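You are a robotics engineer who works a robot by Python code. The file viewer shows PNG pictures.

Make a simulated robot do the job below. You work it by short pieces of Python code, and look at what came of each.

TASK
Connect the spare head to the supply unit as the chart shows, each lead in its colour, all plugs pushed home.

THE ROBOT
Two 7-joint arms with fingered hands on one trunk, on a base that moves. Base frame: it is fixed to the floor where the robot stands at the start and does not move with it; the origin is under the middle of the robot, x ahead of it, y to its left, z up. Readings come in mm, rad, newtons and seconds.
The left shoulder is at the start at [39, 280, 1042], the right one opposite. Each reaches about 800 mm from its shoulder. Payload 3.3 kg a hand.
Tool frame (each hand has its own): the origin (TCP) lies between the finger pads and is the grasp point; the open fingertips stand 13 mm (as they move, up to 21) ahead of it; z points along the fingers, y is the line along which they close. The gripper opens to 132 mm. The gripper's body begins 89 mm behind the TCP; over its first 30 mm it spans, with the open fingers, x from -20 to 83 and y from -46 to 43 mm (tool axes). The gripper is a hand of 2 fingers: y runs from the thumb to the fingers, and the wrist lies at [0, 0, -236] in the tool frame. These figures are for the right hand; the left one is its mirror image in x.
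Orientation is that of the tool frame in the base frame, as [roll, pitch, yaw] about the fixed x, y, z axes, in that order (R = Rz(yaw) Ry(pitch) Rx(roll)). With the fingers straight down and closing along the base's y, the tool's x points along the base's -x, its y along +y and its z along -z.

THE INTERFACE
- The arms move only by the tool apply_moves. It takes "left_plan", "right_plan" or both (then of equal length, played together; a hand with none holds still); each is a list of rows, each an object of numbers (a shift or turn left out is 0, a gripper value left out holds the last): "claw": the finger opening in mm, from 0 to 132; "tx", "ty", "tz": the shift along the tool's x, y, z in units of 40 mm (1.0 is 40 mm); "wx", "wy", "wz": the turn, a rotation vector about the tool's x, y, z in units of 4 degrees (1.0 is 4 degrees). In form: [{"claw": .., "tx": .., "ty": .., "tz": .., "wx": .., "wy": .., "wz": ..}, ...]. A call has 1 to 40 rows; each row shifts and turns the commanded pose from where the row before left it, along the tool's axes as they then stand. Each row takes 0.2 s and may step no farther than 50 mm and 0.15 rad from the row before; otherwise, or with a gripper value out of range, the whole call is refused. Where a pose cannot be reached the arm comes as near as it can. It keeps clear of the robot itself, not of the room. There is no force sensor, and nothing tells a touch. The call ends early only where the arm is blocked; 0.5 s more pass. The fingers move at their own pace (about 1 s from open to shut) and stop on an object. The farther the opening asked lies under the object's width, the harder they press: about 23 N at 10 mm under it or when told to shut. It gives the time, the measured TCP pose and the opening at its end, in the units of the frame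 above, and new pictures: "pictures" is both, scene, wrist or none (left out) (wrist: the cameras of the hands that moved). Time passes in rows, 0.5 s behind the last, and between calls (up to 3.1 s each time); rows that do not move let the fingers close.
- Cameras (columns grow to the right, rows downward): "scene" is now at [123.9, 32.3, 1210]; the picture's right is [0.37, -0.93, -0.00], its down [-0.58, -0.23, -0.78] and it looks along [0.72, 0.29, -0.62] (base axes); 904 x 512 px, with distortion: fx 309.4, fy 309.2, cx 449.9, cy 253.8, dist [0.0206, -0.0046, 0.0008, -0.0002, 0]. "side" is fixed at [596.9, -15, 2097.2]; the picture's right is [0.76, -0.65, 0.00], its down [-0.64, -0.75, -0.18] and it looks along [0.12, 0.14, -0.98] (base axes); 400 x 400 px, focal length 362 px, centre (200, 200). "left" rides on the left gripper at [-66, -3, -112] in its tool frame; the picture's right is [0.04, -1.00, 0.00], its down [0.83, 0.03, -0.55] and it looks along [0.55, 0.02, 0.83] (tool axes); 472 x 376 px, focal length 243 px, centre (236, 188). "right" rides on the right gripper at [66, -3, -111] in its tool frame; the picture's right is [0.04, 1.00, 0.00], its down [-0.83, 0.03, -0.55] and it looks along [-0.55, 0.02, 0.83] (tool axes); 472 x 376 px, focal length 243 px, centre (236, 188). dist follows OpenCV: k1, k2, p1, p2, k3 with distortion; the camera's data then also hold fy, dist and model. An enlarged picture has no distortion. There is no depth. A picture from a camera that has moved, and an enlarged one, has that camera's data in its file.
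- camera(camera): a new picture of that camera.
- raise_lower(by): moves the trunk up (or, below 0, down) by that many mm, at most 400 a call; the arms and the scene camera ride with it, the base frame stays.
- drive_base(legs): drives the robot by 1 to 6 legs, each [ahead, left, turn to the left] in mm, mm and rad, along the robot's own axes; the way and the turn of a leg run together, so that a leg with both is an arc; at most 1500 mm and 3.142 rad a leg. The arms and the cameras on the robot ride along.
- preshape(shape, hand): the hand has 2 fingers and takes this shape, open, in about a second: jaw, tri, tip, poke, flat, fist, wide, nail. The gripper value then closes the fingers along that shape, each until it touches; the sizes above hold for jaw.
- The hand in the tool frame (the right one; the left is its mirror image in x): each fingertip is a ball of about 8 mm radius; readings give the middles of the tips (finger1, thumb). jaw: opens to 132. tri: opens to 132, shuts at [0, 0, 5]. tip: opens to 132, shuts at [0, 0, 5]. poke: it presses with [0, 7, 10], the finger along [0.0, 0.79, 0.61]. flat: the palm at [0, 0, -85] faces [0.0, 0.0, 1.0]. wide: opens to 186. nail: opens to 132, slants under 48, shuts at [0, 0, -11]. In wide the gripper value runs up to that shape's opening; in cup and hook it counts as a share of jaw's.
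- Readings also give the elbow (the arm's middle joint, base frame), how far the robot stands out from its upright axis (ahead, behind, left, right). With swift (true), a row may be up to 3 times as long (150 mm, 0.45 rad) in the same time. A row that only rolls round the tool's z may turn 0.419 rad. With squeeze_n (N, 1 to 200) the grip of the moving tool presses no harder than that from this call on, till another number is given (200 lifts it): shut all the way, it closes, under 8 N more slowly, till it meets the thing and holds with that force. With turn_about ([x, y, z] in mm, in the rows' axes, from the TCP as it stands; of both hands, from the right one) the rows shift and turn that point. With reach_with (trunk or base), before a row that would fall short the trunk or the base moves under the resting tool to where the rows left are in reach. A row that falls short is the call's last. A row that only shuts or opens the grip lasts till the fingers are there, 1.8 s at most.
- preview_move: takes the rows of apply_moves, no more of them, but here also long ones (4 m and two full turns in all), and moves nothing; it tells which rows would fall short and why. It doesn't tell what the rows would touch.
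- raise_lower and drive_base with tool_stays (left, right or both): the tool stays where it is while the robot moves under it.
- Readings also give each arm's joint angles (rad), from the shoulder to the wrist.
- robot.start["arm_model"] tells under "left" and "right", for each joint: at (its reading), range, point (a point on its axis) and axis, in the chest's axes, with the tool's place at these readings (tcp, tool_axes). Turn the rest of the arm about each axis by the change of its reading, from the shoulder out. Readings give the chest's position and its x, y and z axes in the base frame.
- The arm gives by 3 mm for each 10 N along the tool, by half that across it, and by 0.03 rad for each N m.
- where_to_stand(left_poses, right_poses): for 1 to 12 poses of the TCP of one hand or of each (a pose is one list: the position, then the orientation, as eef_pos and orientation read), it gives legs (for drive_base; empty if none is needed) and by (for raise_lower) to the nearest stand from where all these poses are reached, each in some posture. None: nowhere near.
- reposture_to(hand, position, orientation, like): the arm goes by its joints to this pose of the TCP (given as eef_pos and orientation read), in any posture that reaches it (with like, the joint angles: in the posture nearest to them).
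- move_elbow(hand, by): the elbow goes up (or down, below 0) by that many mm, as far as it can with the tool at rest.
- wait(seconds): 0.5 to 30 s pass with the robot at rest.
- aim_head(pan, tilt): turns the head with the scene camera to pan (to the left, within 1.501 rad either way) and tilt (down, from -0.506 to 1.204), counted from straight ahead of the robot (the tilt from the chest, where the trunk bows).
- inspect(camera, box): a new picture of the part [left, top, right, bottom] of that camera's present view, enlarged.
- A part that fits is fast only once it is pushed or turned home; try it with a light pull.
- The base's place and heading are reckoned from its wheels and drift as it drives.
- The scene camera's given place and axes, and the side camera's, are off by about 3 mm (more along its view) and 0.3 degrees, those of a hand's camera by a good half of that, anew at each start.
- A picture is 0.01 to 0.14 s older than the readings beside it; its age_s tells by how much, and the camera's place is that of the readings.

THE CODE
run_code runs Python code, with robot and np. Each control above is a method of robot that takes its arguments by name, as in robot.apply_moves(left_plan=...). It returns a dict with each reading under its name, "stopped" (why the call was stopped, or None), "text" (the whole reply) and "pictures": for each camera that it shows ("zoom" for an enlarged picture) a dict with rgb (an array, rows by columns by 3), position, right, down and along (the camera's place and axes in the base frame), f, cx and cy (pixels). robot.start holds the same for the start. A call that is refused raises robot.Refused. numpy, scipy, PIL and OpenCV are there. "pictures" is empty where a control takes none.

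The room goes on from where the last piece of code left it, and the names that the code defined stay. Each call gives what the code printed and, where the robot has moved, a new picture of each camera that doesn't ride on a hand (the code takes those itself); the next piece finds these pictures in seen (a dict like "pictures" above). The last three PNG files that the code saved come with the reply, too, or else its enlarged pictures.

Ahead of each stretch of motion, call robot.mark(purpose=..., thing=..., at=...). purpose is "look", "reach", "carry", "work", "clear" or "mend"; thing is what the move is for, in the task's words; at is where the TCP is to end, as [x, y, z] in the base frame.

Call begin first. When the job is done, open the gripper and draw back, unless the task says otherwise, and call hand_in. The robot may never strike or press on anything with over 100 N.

Request:
begin()

```text
The code runs in /workdir/runs/start0.
time_s: 0.0
left_eef_pos: [437.8, 178.0, 875.7]
left_orientation: [3.141, -0.003, 3.142]
left_grip_width: 132.0
left_shape: jaw
left_fingertips: [[-0.4, 73.7, 5.5], [-0.4, -75.1, 4.5]]
left_joint angles: [2.194, 0.267, -1.876, 1.494, -1.463, 0.518, -1.965]
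left_elbow: [293.1, 333.0, 1182.6]
right_eef_pos: [386.4, -136.8, 907.0]
right_orientation: [-3.139, -0.003, -3.141]
right_grip_width: 131.8
right_shape: jaw
right_fingertips: [[-0.7, 74.3, 5.2], [0.2, -74.3, 4.7]]
right_joint angles: [2.283, 0.237, -1.766, 1.689, -1.461, 0.59, 1.426]
right_elbow: [280.6, -323.2, 1205.1]
trunk travel left (down, up): [-325.0, 436.0]
robot x, y, heading: [2.9, 0.3, -0.0]
stands out: [528.0, 280.0, 399.0, 379.0]
chest position: [24.8, 0.3, 1043.2]
chest axes: [[0.9954, 0.0, -0.0954], [0.0, 1.0, -0.0001], [0.0954, 0.0001, 0.9954]]
head pan, tilt: [0.382, 0.67]
at 0 s; pictures: scene, side
```

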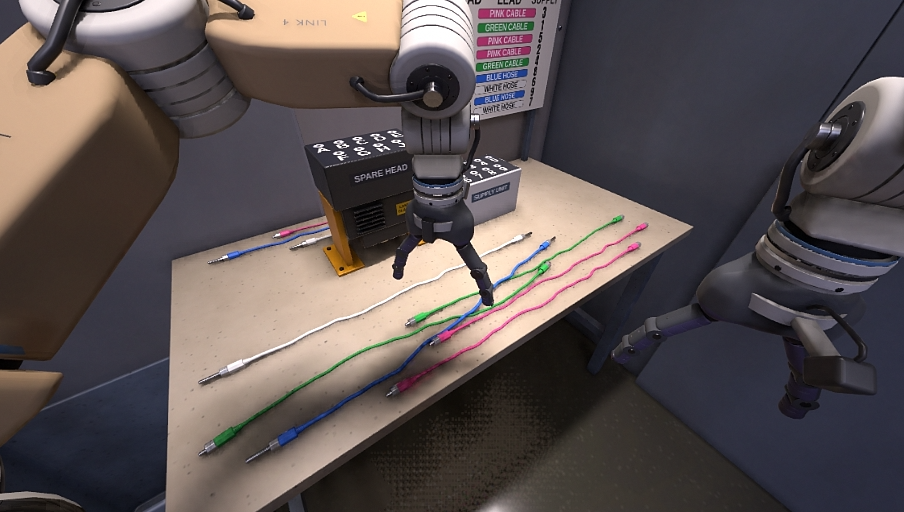

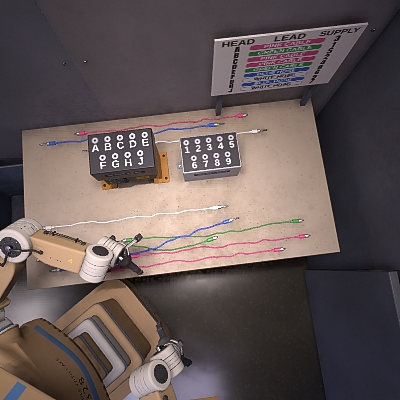

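```python
import json
from PIL import Image
print({k:(v if k not in('pictures','text') else None) for k,v in robot.start.items()})
def sv(r,name):
    p=r['pictures']; k=list(p)[0]
    Image.fromarray(np.array(p[k]['rgb']).astype(np.uint8)).save(name); return p[k]
r=robot.inspect(camera='side',box=[205,15,375,105]); z1=sv(r,'a.png')
print({k:(v if k!='rgb' else v.shape) for k,v in z1.items()})
r=robot.inspect(camera='side',box=[80,110,250,200]); z2=sv(r,'b.png')
r=robot.inspect(camera='scene',box=[440,0,600,130]); z3=sv(r,'c.png')
```

```text
{'stopped': None, 'text': None, 'time_s': 0.0, 'left_eef_pos': [437.8, 178.0, 875.7], 'left_orientation': [3.141, -0.003, 3.142], 'left_grip_width': 132.0, 'left_shape': 'jaw', 'left_fingertips': [[-0.4, 73.7, 5.5], [-0.4, -75.1, 4.5]], 'left_joint angles': [2.194, 0.267, -1.876, 1.494, -1.463, 0.518, -1.965], 'left_elbow': [293.1, 333.0, 1182.6], 'right_eef_pos': [386.4, -136.8, 907.0], 'right_orientation': [-3.139, -0.003, -3.141], 'right_grip_width': 131.8, 'right_shape': 'jaw', 'right_fingertips': [[-0.7, 74.3, 5.2], [0.2, -74.3, 4.7]], 'right_joint angles': [2.283, 0.237, -1.766, 1.689, -1.461, 0.59, 1.426], 'right_elbow': [280.6, -323.2, 1205.1], 'trunk travel left (down, up)': [-325.0, 436.0], 'robot x, y, heading': [2.9, 0.3, -0.0], 'stands out': [528.0, 280.0, 399.0, 379.0], 'chest position': [24.8, 0.3, 1043.2], 'chest axes': [[0.9954, 0.0, -0.0954], [0.0, 1.0, -0.0001], [0.0954, 0.0001, 0.9954]], 'head pan, tilt': [0.382, 0.67], 'pictures': None, 'arm_model': {'left': {'at': [2.19388, 0.26773, -1.8764, 1.494, -1.46171, 0.51784, -1.96594], 'range': [[-1.15192, 2.96706], [-0.40143, 2.56563], [-2.56563, 2.56563], [0.03491, 2.51327], [-1.46608, 1.46608], [-2.00713, 2.00713], [-3.00197, 3.00197]], 'point': [[15.3, 214.0, 0.7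], [15.3, 280.1, 0.7], [83.5, 303.2, 50.1], [253.4, 331.1, 162.9], [361.7, 163.0, 168.8], [399.9, 176.5, 110.8], [405.3, 176.5, 56.1]], 'axis': [[0.0, -1.0, -0.0001], [-0.5871, -0.0001, 0.8095], [-0.7807, -0.2645, -0.5662], [0.4955, 0.2902, -0.8187], [-0.7491, -0.3344, -0.5719], [-0.3832, 0.9229, -0.0377], [-0.0987, -0.0004, 0.9951]], 'slides': [False, False, False, False, False, False, False], 'tcp': [423.2, 176.6, -124.4], 'tool_axes': [[-0.9951, -0.0001, -0.0987], [-0.0002, 1.0, 0.0003], [0.0987, 0.0004, -0.9951]]}, 'right': {'at': [2.28359, 0.23754, -1.76662, 1.69035, -1.46102, 0.5901, 1.42558], 'range': [[-1.15192, 2.96706], [-0.40143, 2.56563], [-2.56563, 2.56563], [0.03491, 2.51327], [-1.46608, 1.46608], [-2.00713, 2.00713], [-3.00197, 3.00197]], 'point': [[15.3, -214.3, 0.6], [15.3, -280.4, 0.6], [79.3, -300.9, 56.4], [237.1, -321.9, 186.8], [300.8, -132.3, 190.7], [345.3, -138.1, 136.0], [350.8, -138.1, 81.3]], 'axis': [[0.0, -1.0, -0.0001], [0.6573, 0.0001, -0.7537], [0.7325, -0.2354, 0.6388], [-0.6102, 0.189, 0.7694], [0.7633, -0.12, 0.6348], [0.1442, 0.9895, 0.0137], [0.0986, -0.0006, -0.9951]], 'slides': [False, False, False, False, False, False, False], 'tcp': [368.7, -138.2, -99.2], 'tool_axes': [[-0.9951, 0.0002, -0.0986], [0.0003, 1.0, -0.0006], [0.0986, -0.0006, -0.9951]]}}}
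{'position': array([ 596.9,  -15. , 2097.2]), 'right': array([ 0.763 , -0.6463,  0.    ]), 'down': array([-0.6354, -0.7501, -0.1836]), 'along': array([ 0.1187,  0.1401, -0.983 ]), 'f': 852.1, 'cx': -11.8, 'cy': 470.6, 'age_s': 0.11, 'rgb': (400, 400, 3)}
at 0 s; pictures: a.png, b.png, c.png
```

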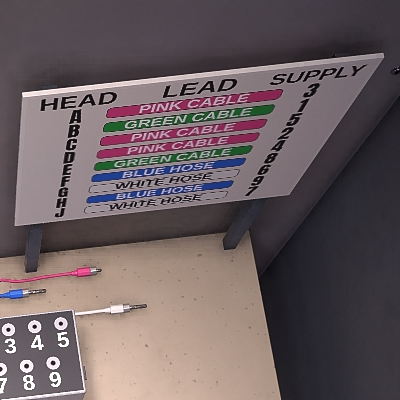

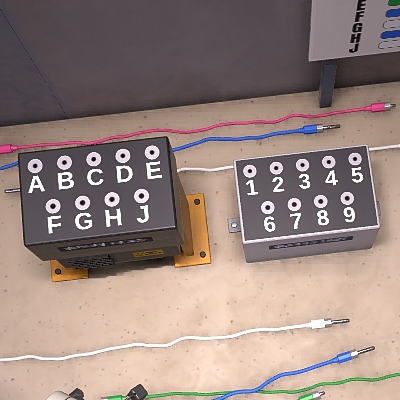

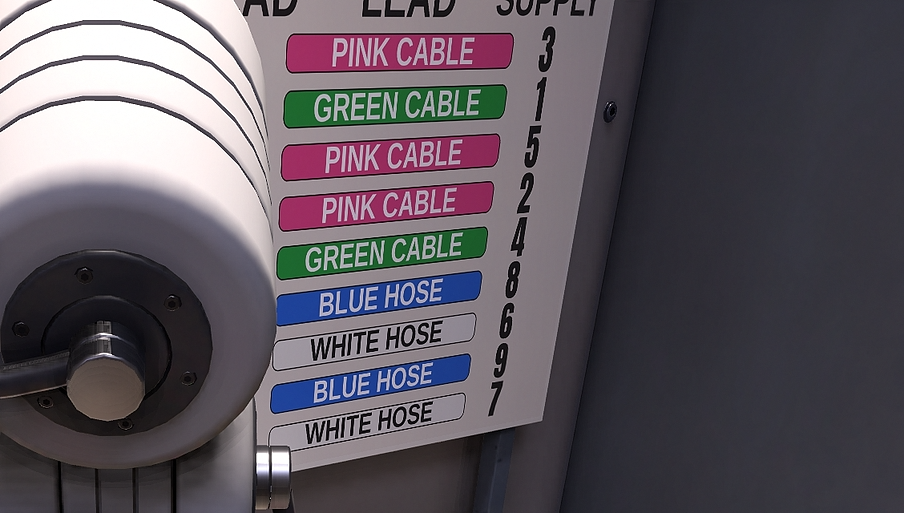

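```python
def zoom(cam,box,name=None,scale=1):
    r=robot.inspect(camera=cam,box=box)
    p=r['pictures']; k=list(p)[0]; z=p[k]
    if name:
        im=Image.fromarray(np.array(z['rgb']).astype(np.uint8))
        if scale!=1: im=im.resize((int(im.width*scale),int(im.height*scale)),Image.LANCZOS)
        im.save(name)
    return z
z1=zoom('side',[210,25,290,105],'a.png',2)
z2=zoom('side',[85,115,165,195],'b.png',2)
z3=zoom('side',[172,115,252,195],'c.png',2)
```

```text
at 0 s; pictures: a.png, b.png, c.png
```

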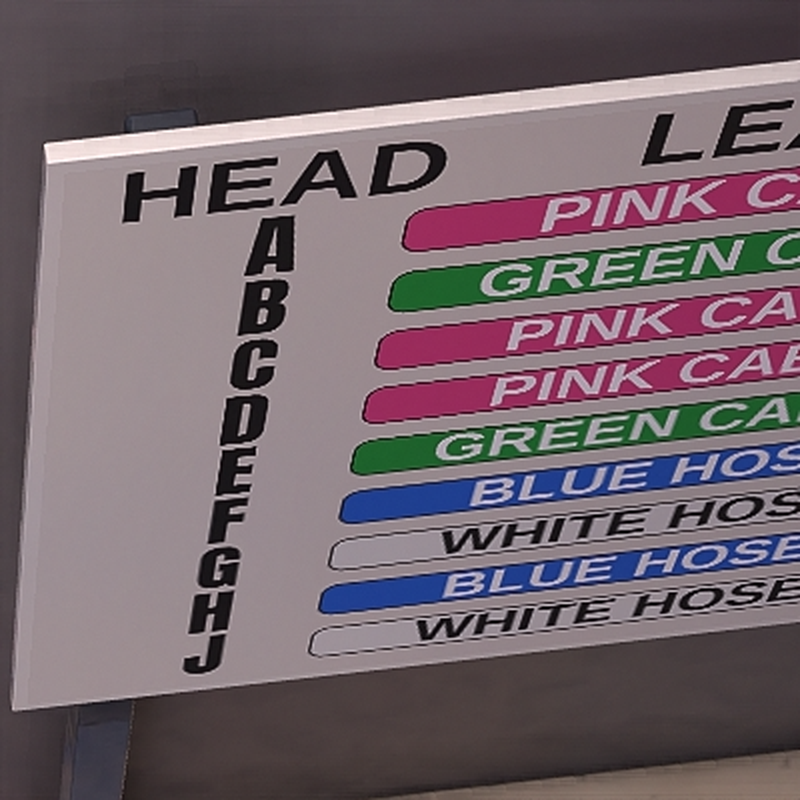

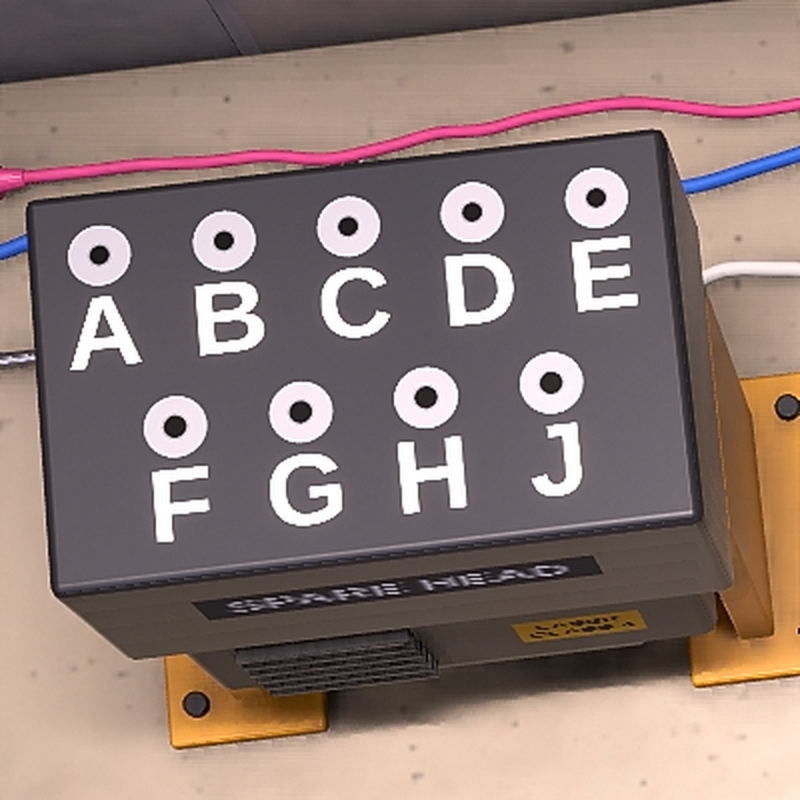

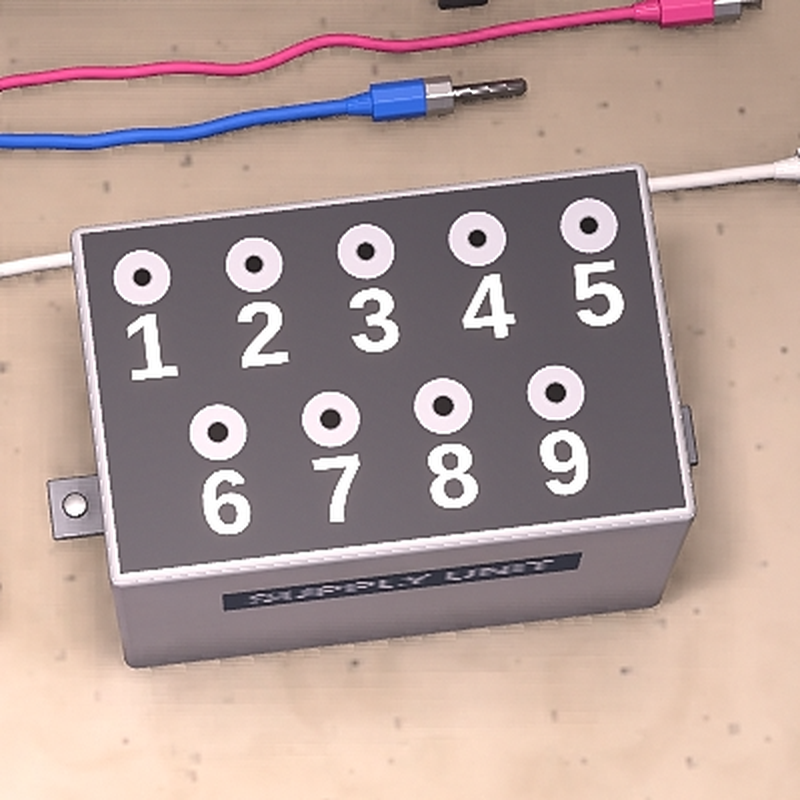

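```python
s1=zoom('scene',[180,340,460,500],'a.png')
s2=zoom('scene',[290,110,540,260],'b.png')
s3=zoom('scene',[480,190,680,305],'c.png')
```

```text
at 0 s; pictures: a.png, b.png, c.png
```

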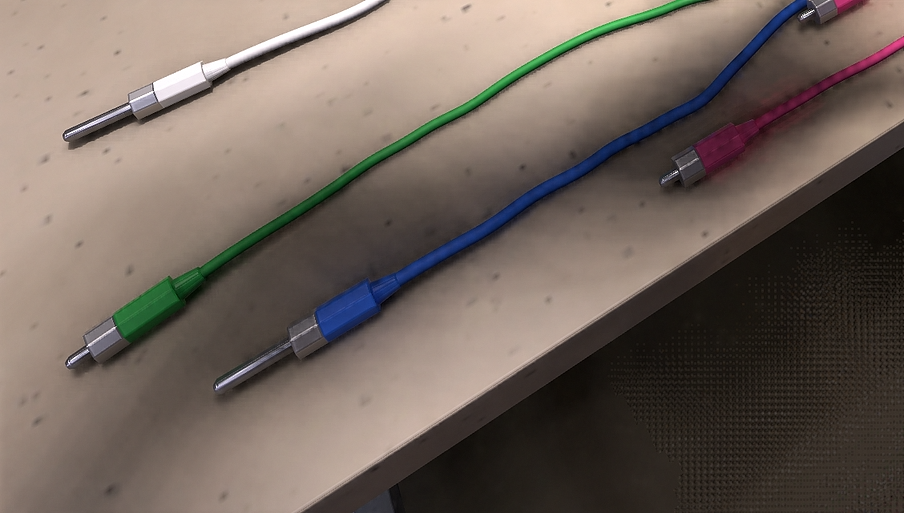

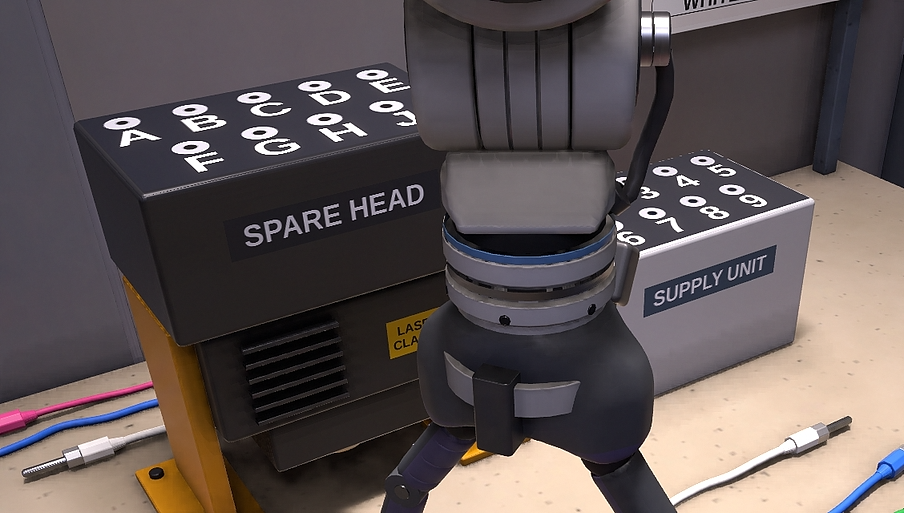

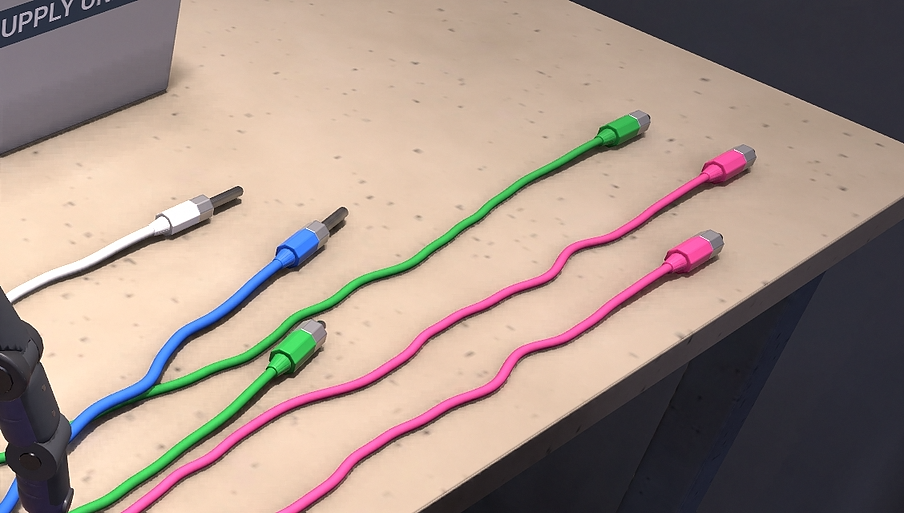

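```python
import cv2
from scipy.spatial.transform import Rotation as Rot
np.set_printoptions(precision=1,suppress=True,linewidth=160)
def ray(p,u,v):
    x=(u-p['cx'])/p['f']; y=(v-p['cy'])/p.get('fy',p['f'])
    if p.get('dist') is not None:
        K=np.array([[p['f'],0,p['cx']],[0,p.get('fy',p['f']),p['cy']],[0,0,1]])
        x,y=cv2.undistortPoints(np.array([[[u,v]]],float),K,np.array(p['dist'],float))[0,0]
    d=np.array(p['right'])*x+np.array(p['down'])*y+np.array(p['along'])
    return np.array(p['position'],float),d/np.linalg.norm(d)
def onz(p,u,v,z):
    o,d=ray(p,u,v); return o+d*(z-o[2])/d[2]
def tri(*rays):
    A=np.zeros((3,3));b=np.zeros(3)
    for o,d in rays:
        M=np.eye(3)-np.outer(d,d);A+=M;b+=M@o
    X=np.linalg.solve(A,b)
    return X,[np.linalg.norm(np.cross(X-o,d)) for o,d in rays]
def proj(p,X):
    q=np.array(X,float)-np.array(p['position']); z=q@np.array(p['along'])
    x=q@np.array(p['right'])/z; y=q@np.array(p['down'])/z
    if p.get('dist') is not None:
        k1,k2,p1,p2,k3=p['dist']; r2=x*x+y*y; f=1+k1*r2+k2*r2*r2+k3*r2**3
        x,y=x*f+2*p1*x*y+p2*(r2+2*x*x), y*f+p1*(r2+2*y*y)+2*p2*x*y
    return np.array([p['cx']+p['f']*x,p['cy']+p.get('fy',p['f'])*y])
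for z in (z2,s2,robot.start['pictures']['scene']): print({k:(v if k!='rgb' else v.shape) for k,v in z.items()})
Hs={'A':(99.5,255),'B':(224,241),'C':(348,226.5),'D':(472,212),'E':(596,198),'F':(175,426),'G':(300.5,412),'H':(426,397.5),'J':(551,383)}
Ss={'1':(142,277),'2':(254,264),'3':(365.5,251),'4':(477,238),'5':(589,225),'6':(218,432),'7':(330.5,419),'8':(443,405.5),'9':(555.5,392.5)}
sc={'A':(122,122.5),'B':(189,109.5),'C':(254,97.5),'D':(315,86),'E':(373,75),'F':(189,147),'G':(259,132.5),'H':(325,119),'J':(387,105.5),'4':(666,171.5),'5':(702,160.5),'7':(652,213.5),'8':(693,201.5),'9':(732,189.5)}
for k in sc:
    zz,uv=(z2,Hs[k]) if k in Hs else (z3,Ss[k])
    print(k,*tri(ray(zz,uv[0]/2-.25,uv[1]/2-.25),ray(s2,*sc[k])))
z4=zoom('side',[195,190,315,310],'a.png',2.5)
z5=zoom('side',[20,190,140,310],'b.png',2.5)
z6=zoom('side',[15,100,135,220],'c.png',2.5)
```

```text
{'position': array([ 596.9,  -15. , 2097.2]), 'right': array([ 0.8, -0.6,  0. ]), 'down': array([-0.6, -0.8, -0.2]), 'along': array([ 0.1,  0.1, -1. ]), 'f': 1810.8, 'cx': 575.0, 'cy': 425.0, 'age_s': 0.11, 'rgb': (400, 400, 3)}
{'position': array([ 123.9,   32.3, 1210. ]), 'right': array([ 0.4, -0.9, -0. ]), 'down': array([-0.6, -0.2, -0.8]), 'along': array([ 0.7,  0.3, -0.6]), 'f': 1060.7, 'cx': 570.2, 'cy': 491.7, 'age_s': 0.106, 'rgb': (513, 904, 3)}
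{'position': array([ 123.9,   32.3, 1210. ]), 'right': array([ 0.4, -0.9, -0. ]), 'down': array([-0.6, -0.2, -0.8]), 'along': array([ 0.7,  0.3, -0.6]), 'f': 309.4, 'cx': 449.9, 'cy': 253.8, 'fy': 309.2, 'dist': array([ 0., -0.,  0., -0.,  0.]), 'model': 'radial', 'age_s': 0.106, 'rgb': (512, 904, 3)}
A [599.5 507.  992.6] [np.float64(0.9489141452225416), np.float64(0.9489141452225793)]
B [632.7 485.1 992.3] [np.float64(0.933267085125867), np.float64(0.933267085125971)]
C [666.3 462.9 992. ] [np.float64(1.4700654679570802), np.float64(1.4700654679570133)]
D [699.8 440.8 991.7] [np.float64(1.8209010075207441), np.float64(1.8209010075209302)]
E [733.2 418.5 991.6] [np.float64(2.159772808382065), np.float64(2.1597728083820953)]
F [583.1 446.6 992.1] [np.float64(0.6630360486398919), np.float64(0.663036048639952)]
G [616.5 424.1 992.1] [np.float64(1.087666949731482), np.float64(1.0876669497313387)]
H [650.  401.7 991.9] [np.float64(1.5220150355027964), np.float64(1.522015035502615)]
J [683.4 379.3 992.2] [np.float64(1.8683296229669442), np.float64(1.8683296229668593)]
4 [942.5 280.4 869.6] [np.float64(3.62257881771943), np.float64(3.6225788177193894)]
5 [975.9 258.8 869.8] [np.float64(3.0865171011655654), np.float64(3.0865171011654375)]
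7 [859.2 263.9 869.7] [np.float64(2.7773838532946447), np.float64(2.77738385329462)]
8 [892.7 241.7 869.5] [np.float64(3.143219609513297), np.float64(3.1432196095133067)]
9 [925.9 219.4 869.8] [np.float64(3.2731849613559496), np.float64(3.2731849613558435)]
at 0 s; pictures: a.png, b.png, c.png
```

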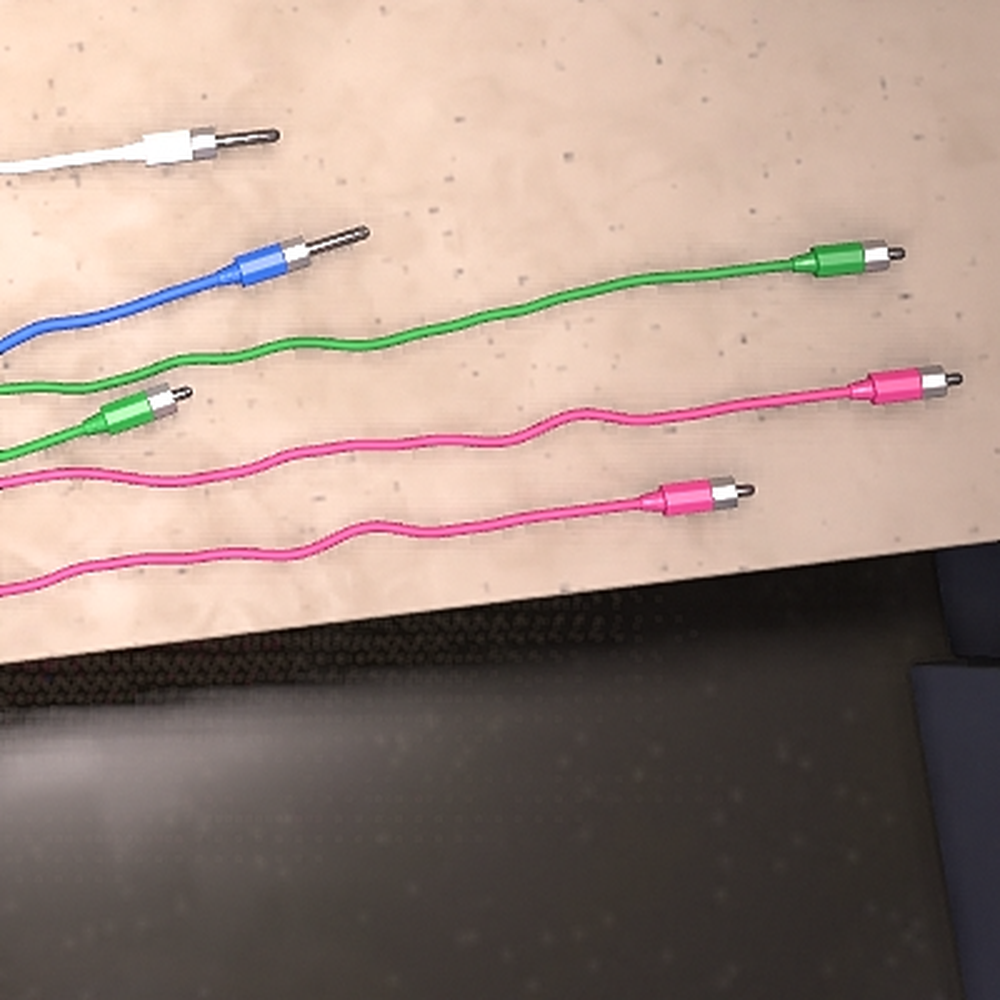

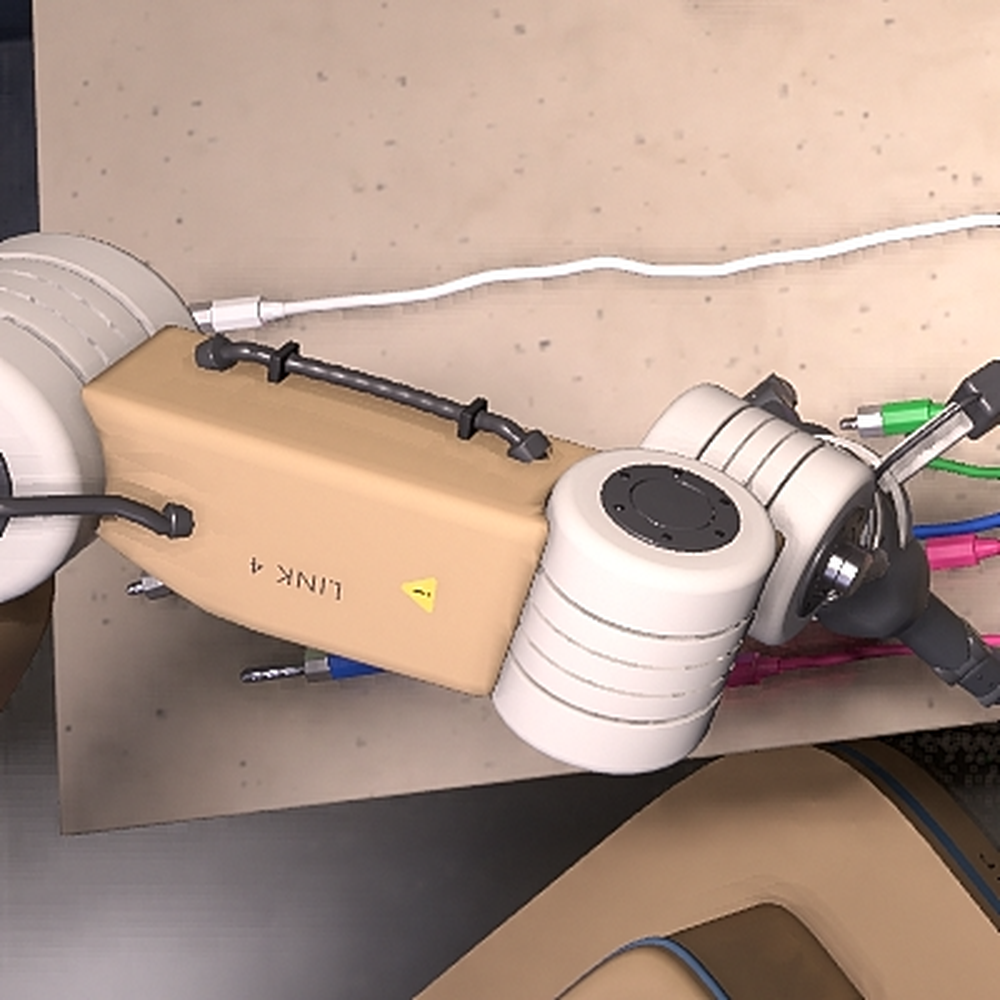

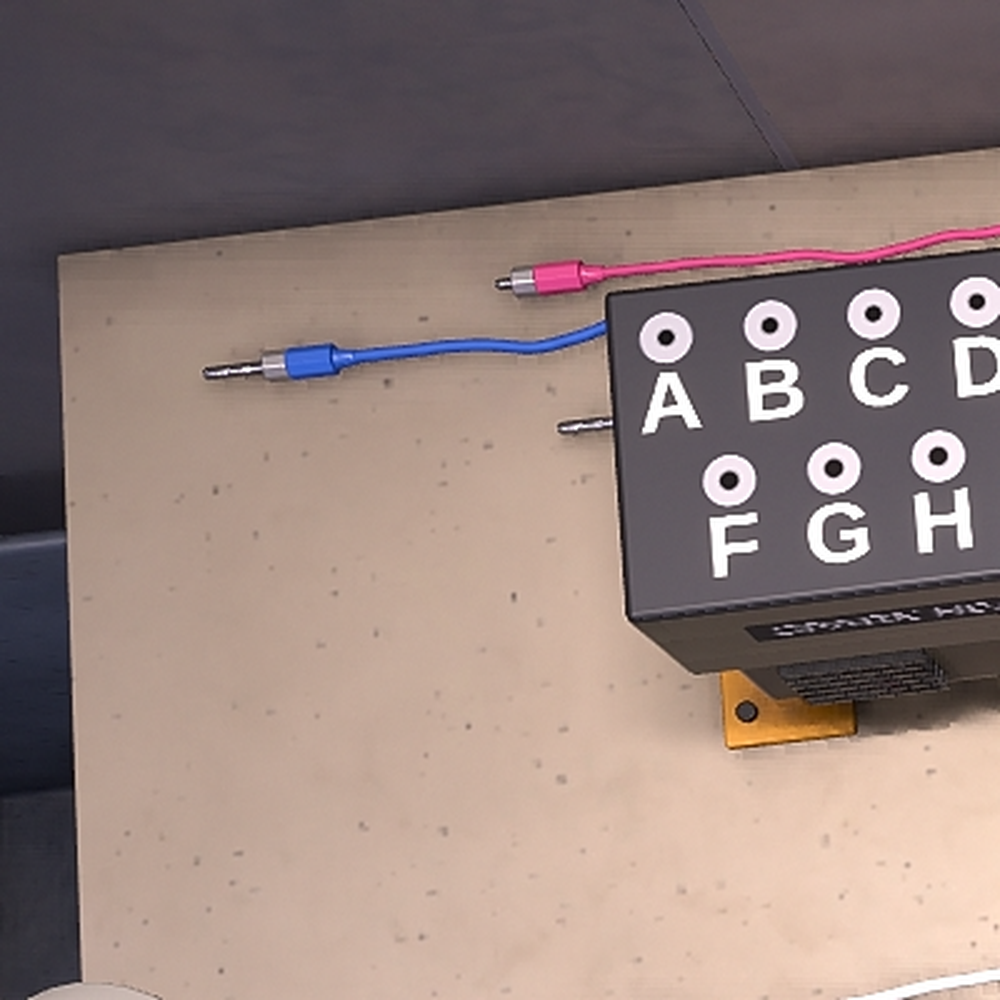

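```python
def S25(z,u,v): return ray(z,(u+.5)/2.5-.5,(v+.5)/2.5-.5)
sc0=robot.start['pictures']['scene']; sd0=robot.start['pictures']['side']
print('tbl corner FR',tri(ray(sd0,339.5,252.5),ray(sc0,693,227)))
print('tbl corner BL',tri(S25(z6,58,255),ray(sc0,172,261)))
print('white tip R',tri(S25(z4,279,134),ray(s3,242,190)))
print('blue tip R',tri(S25(z4,369,232),ray(s3,346,210)))
print('green tip L',tri(S25(z5,126,590),ray(s1,67,365)))
print('blue tip L',tri(S25(z5,241,677),ray(s1,215,388)))
print('white back tip L',tri(S25(z6,557,428),ray(s2,23,474)))
U=np.array([0.834,-0.552,0]);U/=np.linalg.norm(U);V=np.array([-U[1],U[0],0])
def uv(X): return np.array([X@U,X@V,X[2]])
zt=750
for n,(a,b) in {'FR':(339.5,252.5),'BL':(22,130.5),'FL':(27.5,290),'BR':(311,98)}.items(): print(n,uv(onz(sd0,a,b,zt)))
s4=zoom('scene',[370,280,520,365],'a.png')
s5=zoom('scene',[195,205,345,290],'b.png')
z7=zoom('side',[200,95,280,175],'c.png',2)
```

```text
tbl corner FR (array([1027.9, -311.5,  736.5]), [np.float64(3.4065999453496127), np.float64(3.4065999453495452)])
tbl corner BL (array([403.9, 847.2, 739.6]), [np.float64(0.04359751120230026), np.float64(0.04359751120193749)])
white tip R (array([827.3,  87. , 744.8]), [np.float64(3.6747151980218864), np.float64(3.674715198021834)])
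blue tip R (array([828.5,  27.1, 745.3]), [np.float64(3.3943139514664336), np.float64(3.394313951466435)])
green tip L (array([148.4, 397.8, 744.9]), [np.float64(1.3699757553012128), np.float64(1.3699757553011602)])
blue tip L (array([164.9, 334.5, 744.1]), [np.float64(1.231818288822551), np.float64(1.2318182888227032)])
white back tip L (array([534.2, 620.8, 747.4]), [np.float64(1.0135108053078692), np.float64(1.0135108053080215)])
FR [1022.8  310.9  750. ]
BL [-125.2  924.7  750. ]
FL [-122.7  311.6  750. ]
BR [1024.8  926.2  750. ]
at 0 s; pictures: a.png, b.png, c.png
```

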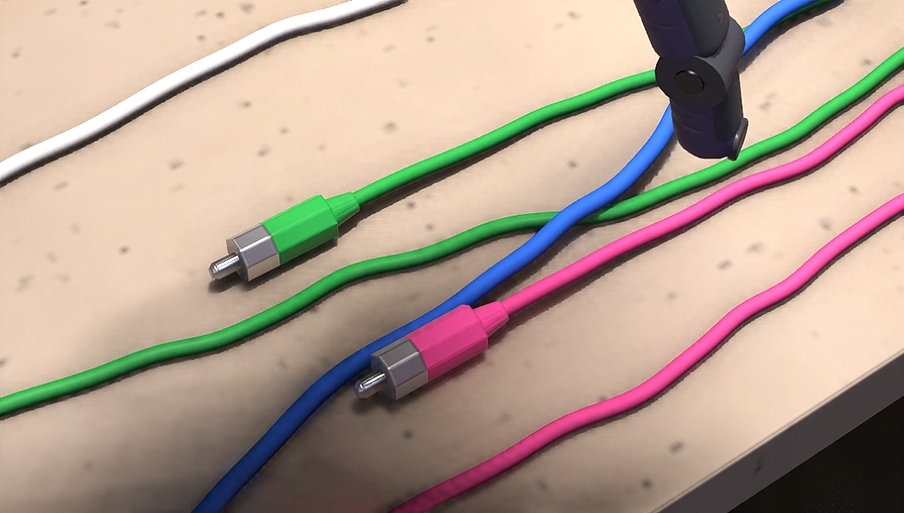

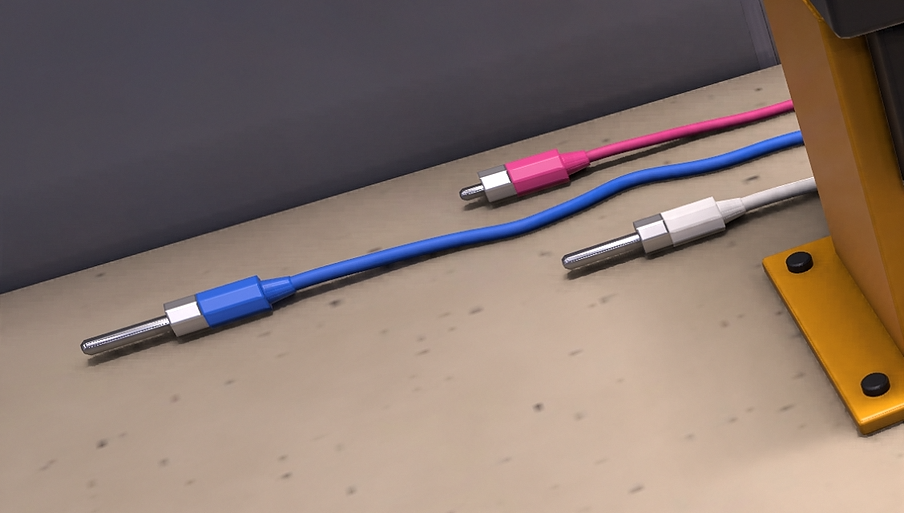

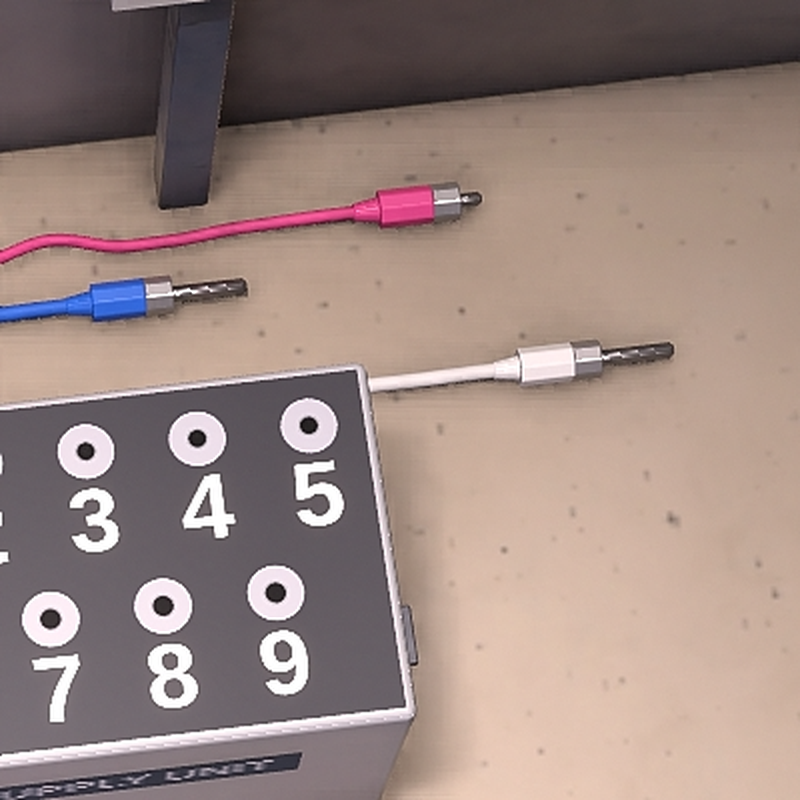

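```python
zp=745.5
def P25(z,u,v,h=zp): o,d=S25(z,u,v); return o+d*(h-o[2])/d[2]
def P2(z,u,v,h=zp): return onz(z,(u+.5)/2-.5,(v+.5)/2-.5,h)
pl={}
pl['wF_R']=(P25(z4,279,134),P25(z4,145,149))
pl['bF_R']=(P25(z4,369,232),P25(z4,238,270))
pl['g1_R']=(P25(z4,905,253),P25(z4,814,261))
pl['g2_R']=(P25(z4,192,392),P25(z4,104,417))
pl['p1_R']=(P25(z4,963,378),P25(z4,871,388))
pl['p2_R']=(P25(z4,754,489),P25(z4,663,499))
pl['pB_R']=(P2(z7,482,198),P2(z7,379,209))
pl['bB_R']=(P2(z7,247,287),P2(z7,91,302))
pl['wB_R']=(P2(z7,674,349),P2(z7,519,367))
pl['pB_L']=(P25(z6,496,284),P25(z6,583,275))
pl['bB_L']=(P25(z6,203,373),P25(z6,336,358))
pl['wB_L']=(onz(s5,563,263,zp),onz(s5,722,214,zp))
pl['wF_L']=(onz(s1,64,137,zp),onz(s1,208,74,zp))
pl['g2_L']=(onz(s1,67,365,zp),onz(s1,177,290,zp))
pl['bF_L']=(onz(s1,215,388,zp),onz(s1,375,294,zp))
pl['p2_L']=(onz(s1,661,184,zp),onz(s1,741,135,zp))
pl['g1_L']=(onz(s4,210,274,zp),onz(s4,331,213,zp))
pl['p1_L']=(onz(s4,356,391,zp),onz(s4,480,324,zp))
for k,(t,b) in pl.items():
    d=uv(t)-uv(b); print(k,'tip',uv(t),'back',uv(b),'len %.1f ang %.1f'%(np.linalg.norm(d),np.degrees(np.arctan2(d[1],d[0]))))
sock={}
for k,(a,b) in Hs.items(): sock[k]=P2(z2,a,b,992)
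for k,(a,b) in Ss.items(): sock[k]=P2(z3,a,b,870)
for k in sock: print(k,sock[k],uv(sock[k]))
for n,(a,b) in {'hBL':(28,201),'hBR':(663,130),'hFR':(700,519),'hFL':(52,594)}.items(): print(n,uv(P2(z2,a,b,992)))
for n,(a,b) in {'sBL':(72,228),'sBR':(645,164),'sFR':(694,514),'sFL':(112,584)}.items(): print(n,uv(P2(z3,a,b,870)))
print('chart foot',uv(P2(z7,160,208,738)),uv(P2(z7,208,204,738)))
print('chart BR',tri(ray(sd0,344,99),ray(sc0,541.5,107)))
za=zoom('side',[0,200,200,400],'a.png',2.5)
zb=zoom('side',[0,0,400,400],'b.png',2.5)
```

```text
wF_R tip [639.8 532.1 745.5] back [578.5 532.4 745.5] len 61.3 ang -0.3
bF_R tip [674.2 482.8 745.5] back [613.2 472.7 745.5] len 61.8 ang 9.4
g1_R tip [912.8 444.9 745.5] back [871.5 446.1 745.5] len 41.4 ang -1.7
g2_R tip [585.7 420.7 745.5] back [545.2 414.3 745.5] len 40.9 ang 9.0
p1_R tip [929.  386.2 745.5] back [887.4 386.7 745.5] len 41.6 ang -0.6
p2_R tip [828.3 348.5 745.5] back [787.4 349.  745.5] len 40.9 ang -0.6
pB_R tip [766.3 887.2 745.5] back [725.  887.4 745.5] len 41.3 ang -0.3
bB_R tip [668.7 861.1 745.5] back [606.7 862.1 745.5] len 62.0 ang -1.0
wB_R tip [832.4 815.6 745.5] back [770.7 815.4 745.5] len 61.7 ang 0.2
pB_L tip [ 76.8 887.9 745.5] back [117.8 887.6 745.5] len 41.0 ang 179.5
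bB_L tip [-62.1 860.1 745.5] back [  0.2 860.2 745.5] len 62.3 ang -180.0
wB_L tip [103.3 815.2 745.5] back [166.4 812.6 745.5] len 63.1 ang 177.6
wF_L tip [-92.9 532.  745.5] back [-29.6 530.2 745.5] len 63.3 ang 178.4
g2_L tip [-97.1 413.7 745.5] back [-56.  420.7 745.5] len 41.7 ang -170.3
bF_L tip [-47.9 369.6 745.5] back [ 14.7 369.9 745.5] len 62.6 ang -179.8
p2_L tip [138.2 343.7 745.5] back [181.3 343.8 745.5] len 43.1 ang -179.9
g1_L tip [224.7 446.3 745.5] back [268.  445.8 745.5] len 43.3 ang 179.4
p1_L tip [239.6 384.5 745.5] back [282.7 383.4 745.5] len 43.2 ang 178.6
A [598.9 508.1 992. ] [219.  754.3 992. ]
B [632.2 486.1 992. ] [258.9 754.3 992. ]
C [665.6 464.3 992. ] [298.8 754.5 992. ]
D [698.9 442.4 992. ] [338.7 754.7 992. ]
E [732.3 420.4 992. ] [378.6 754.7 992. ]
F [582.7 447.2 992. ] [239.1 694.5 992. ]
G [615.9 425.1 992. ] [279.  694.5 992. ]
H [649.3 403.1 992. ] [319.  694.6 992. ]
J [682.6 381.2 992. ] [358.8 694.7 992. ]
1 [841.5 349.8 870. ] [508.6 756.2 870. ]
2 [875.  327.8 870. ] [548.7 756.3 870. ]
3 [908.4 305.9 870. ] [588.7 756.5 870. ]
4 [941.8 283.9 870. ] [628.7 756.6 870. ]
5 [975.4 261.8 870. ] [668.9 756.7 870. ]
6 [825.2 288.6 870. ] [528.9 696.1 870. ]
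7 [858.6 266.6 870. ] [568.8 696.2 870. ]
8 [892.1 244.7 870. ] [608.8 696.4 870. ]
9 [925.5 222.7 870. ] [648.9 696.5 870. ]
hBL [197.4 775.2 992. ]
hBR [402.2 775.2 992. ]
hFR [401.6 644.5 992. ]
hFL [196.9 644.2 992. ]
sBL [485.9 777.3 870. ]
sBR [691.8 777.1 870. ]
sFR [691.3 646.7 870. ]
sFL [485.8 645.6 870. ]
chart foot [639.5 901.3 738. ] [658.8 900.7 738. ]
chart BR (array([1345.1,  137.2,  928.6]), [np.float64(36.56151085775152), np.float64(36.56151085775154)])
at 0 s; pictures: a.png, b.png
```

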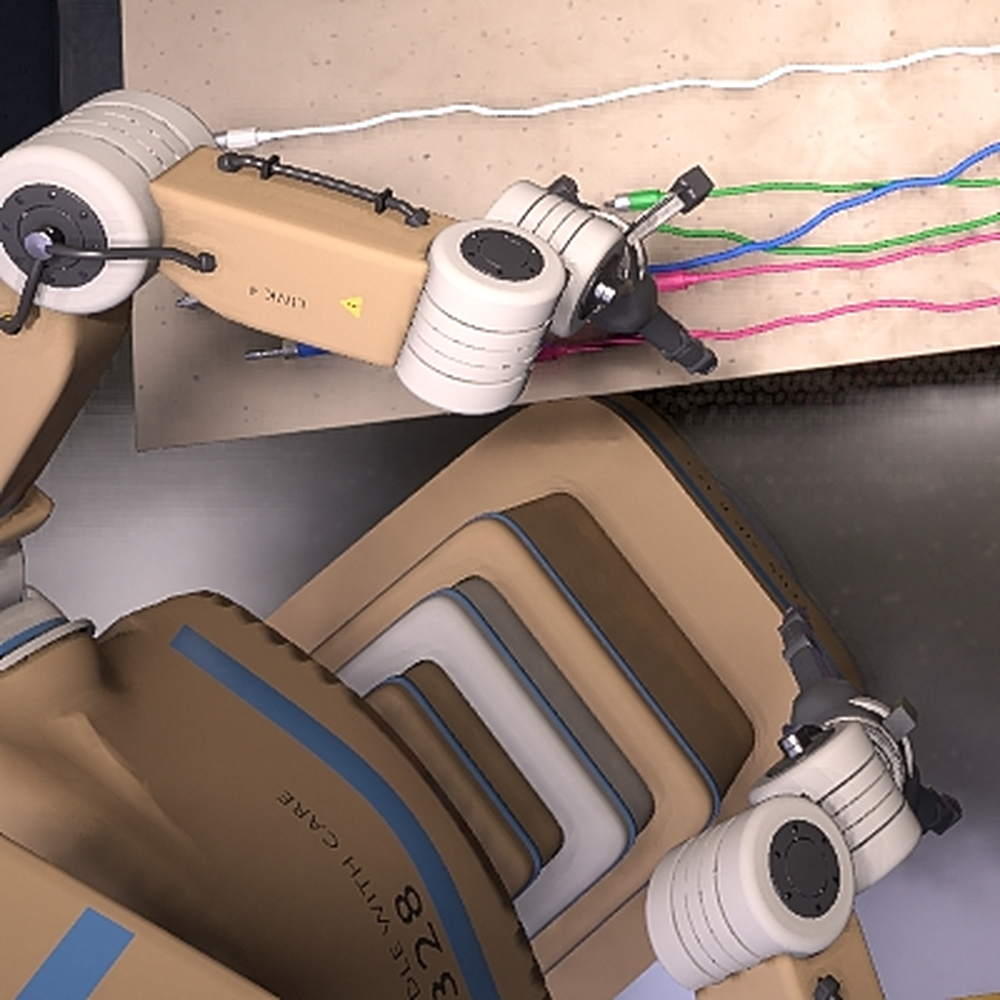

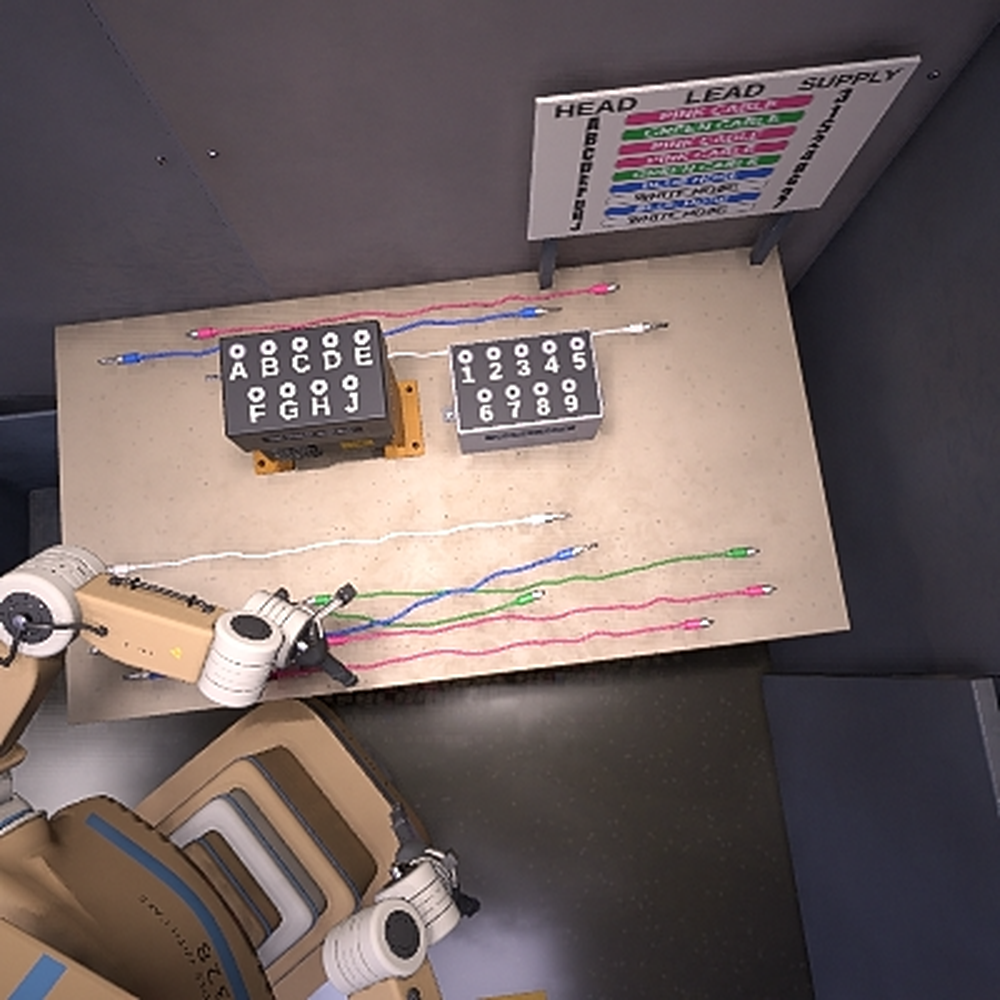

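```python
Z=np.array([0,0,1.])
def W(u,v,z): return U*u+V*v+Z*z
def nrm(a): a=np.array(a,float); return a/np.linalg.norm(a)
def frame(hand,zt,c):
    zt=nrm(zt); c=nrm(np.array(c)-zt*(np.array(c)@zt))
    x=c if hand=='right' else -c
    return np.column_stack([x,np.cross(zt,x),zt])
def rpy(R): return Rot.from_matrix(R).as_euler('xyz')
def pickR(hand,d,a,roll=0):
    a=np.radians(a); d=nrm(d)
    R=frame(hand,d*np.cos(a)-Z*np.sin(a),d*np.sin(a)+Z*np.cos(a))
    return Rot.from_rotvec(d*np.radians(roll)).as_matrix()@R
def insR(hand,head,a):
    a=np.radians(a); h=U*np.cos(np.radians(head))+V*np.sin(np.radians(head))
    return frame(hand,h*np.sin(a)-Z*np.cos(a),-h*np.cos(a)-Z*np.sin(a))
def pose(p,R): return [float(x) for x in list(p)+list(rpy(R))]
def wts(L=None,Rr=None):
    kw={}
    if L: kw['left_poses']=L
    if Rr: kw['right_poses']=Rr
    r=robot.where_to_stand(**kw); return r['text']
print(wts([pose(W(105,887,747),pickR('left',-U,45))]))
print(wts([pose(W(105,887,747),pickR('left',-U,80))]))
print(wts(None,[pose(W(737,887,747),pickR('right',U,45))]))
print(wts([pose(W(219,754,1020),insR('left',90,45))],[pose(W(588,756,900),insR('right',90,45))]))
print(wts([pose(W(170,344,747),pickR('left',-U,45))],[pose(W(800,349,747),pickR('right',U,45))]))
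```

```text
legs: [[300.0, 0.0, 0.0], [0.0, 0.0, -0.262]]
by: 0.0
legs: [[300.0, 0.0, 0.0], [0.0, 0.0, -0.262]]
by: 0.0
legs: None
by: None
legs: [[375.0, -75.0, 0.0], [0.0, 0.0, 1.047]]
by: 100.0
legs: [[225.0, 0.0, 0.0], [0.0, 0.0, 0.262]]
by: 0.0
at 0 s; pictures: scene, side
```

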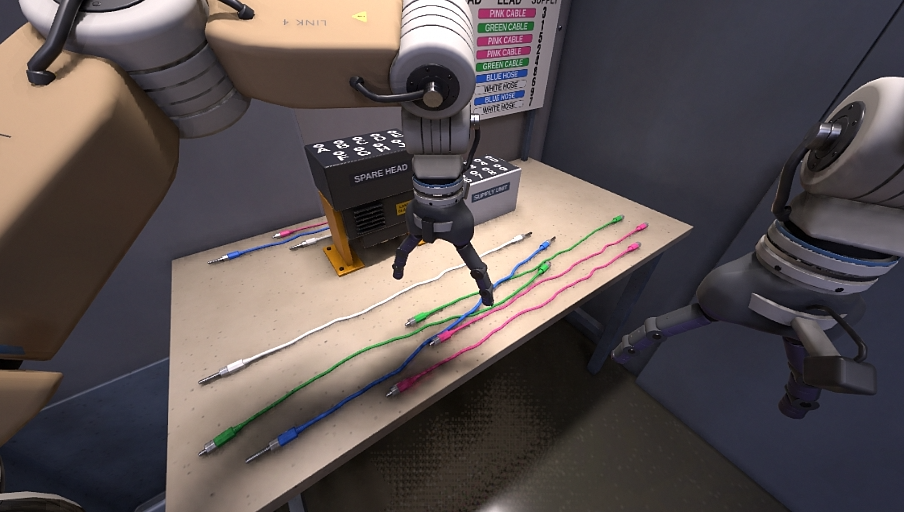

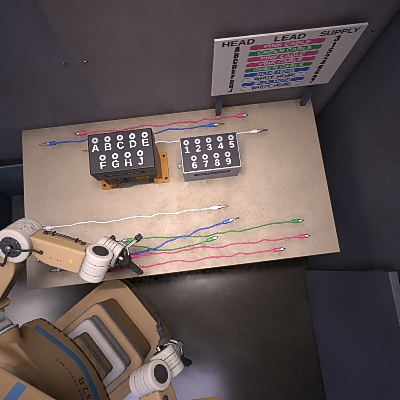

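```python
from scipy.optimize import least_squares, minimize
def symm(p1,p2):
    f=lambda z:(P25(za,*p1,z[0])[1]+P25(za,*p2,z[0])[1])
    z=least_squares(f,[500]).x[0]
    return P25(za,*p1,z),P25(za,*p2,z)
print('base',symm((575,395),(860,680)))
print('col1 bottom',symm((563,493),(754,740)))
print('col1 top',symm((497,512),(720,800)))
print('col2 top',symm((452,590),(636,828)))
print('col3 top',symm((400,676),(540,865)))
for z in (900,1000,1100): print('chest front',z,P25(za,410,740,z))
AM=robot.start['arm_model']
def fk(hand,q,full=False):
    m=AM[hand]; R=np.eye(3); t=np.zeros(3); pts=[];axs=[]
    for i in range(7):
        p=np.array(m['point'][i]); a=np.array(m['axis'][i]); a=a/np.linalg.norm(a)
        pts.append(R@p+t); axs.append(R@a)
        th=q[i]-m['at'][i]
        K=np.array([[0,-a[2],a[1]],[a[2],0,-a[0]],[-a[1],a[0],0]])
        Ri=np.eye(3)+np.sin(th)*K+(1-np.cos(th))*K@K
        t=t+R@(p-Ri@p); R=R@Ri
    P=R@np.array(m['tcp'])+t; Rt=R@np.array(m['tool_axes']).T
    return (P,Rt,np.array(pts),np.array(axs)) if full else (P,Rt)
for h in ('left','right'):
    P,R,pts,axs=fk(h,np.zeros(7),True); print(h,P); print(np.round(R,2).tolist()); print(pts); print(np.round(axs,2).tolist())
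```

```text
base (array([ 448.4,   81.1, 1333.8]), array([ 467. ,  -81.1, 1333.8]))
col1 bottom (array([155.7, 156. , 186.2]), array([ 154.9, -156. ,  186.2]))
col1 top (array([183.9, 148.6, 531.3]), array([ 184.8, -148.6,  531.3]))
col2 top (array([143. , 115.6, 615. ]), array([ 145. , -115.6,  615. ]))
col3 top (array([ 97.2,  85.6, 682.4]), array([ 96.5, -85.6, 682.4]))
chest front 900 [156.   35.6 900. ]
chest front 1000 [ 192.8   31.4 1000. ]
chest front 1100 [ 229.6   27.2 1100. ]
left [  18.7  280.2 -795.6]
[[-0.0, 1.0, 0.0], [1.0, 0.0, 0.0], [0.0, 0.0, -1.0]]
[[  15.3  214.     0.7]
 [  15.3  280.1    0.7]
 [  15.6  280.1  -86.6]
 [  44.8  280.2 -290.4]
 [  17.3  280.2 -488.5]
 [  17.7  280.2 -559.3]
 [  17.9  280.2 -614.2]]
[[0.0, -1.0, -0.0], [1.0, -0.0, 0.0], [-0.0, -0.0, 1.0], [0.0, -1.0, -0.0], [1.0, 0.0, 0.0], [0.0, -1.0, -0.0], [-0.0, -0.0, 1.0]]
right [  18.7 -280.3 -795.7]
[[0.0, 1.0, 0.0], [1.0, -0.0, 0.0], [0.0, 0.0, -1.0]]
[[  15.3 -214.3    0.6]
 [  15.3 -280.4    0.6]
 [  15.7 -280.3  -86.8]
 [  44.9 -280.4 -290.5]
 [  17.4 -280.3 -488.6]
 [  17.8 -280.2 -559.4]
 [  17.9 -280.3 -614.3]]
[[0.0, -1.0, -0.0], [-1.0, 0.0, -0.0], [0.0, 0.0, -1.0], [-0.0, -1.0, -0.0], [-1.0, 0.0, -0.0], [-0.0, -1.0, -0.0], [0.0, 0.0, -1.0]]
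at 0 s; pictures: none, as the robot has not moved
```

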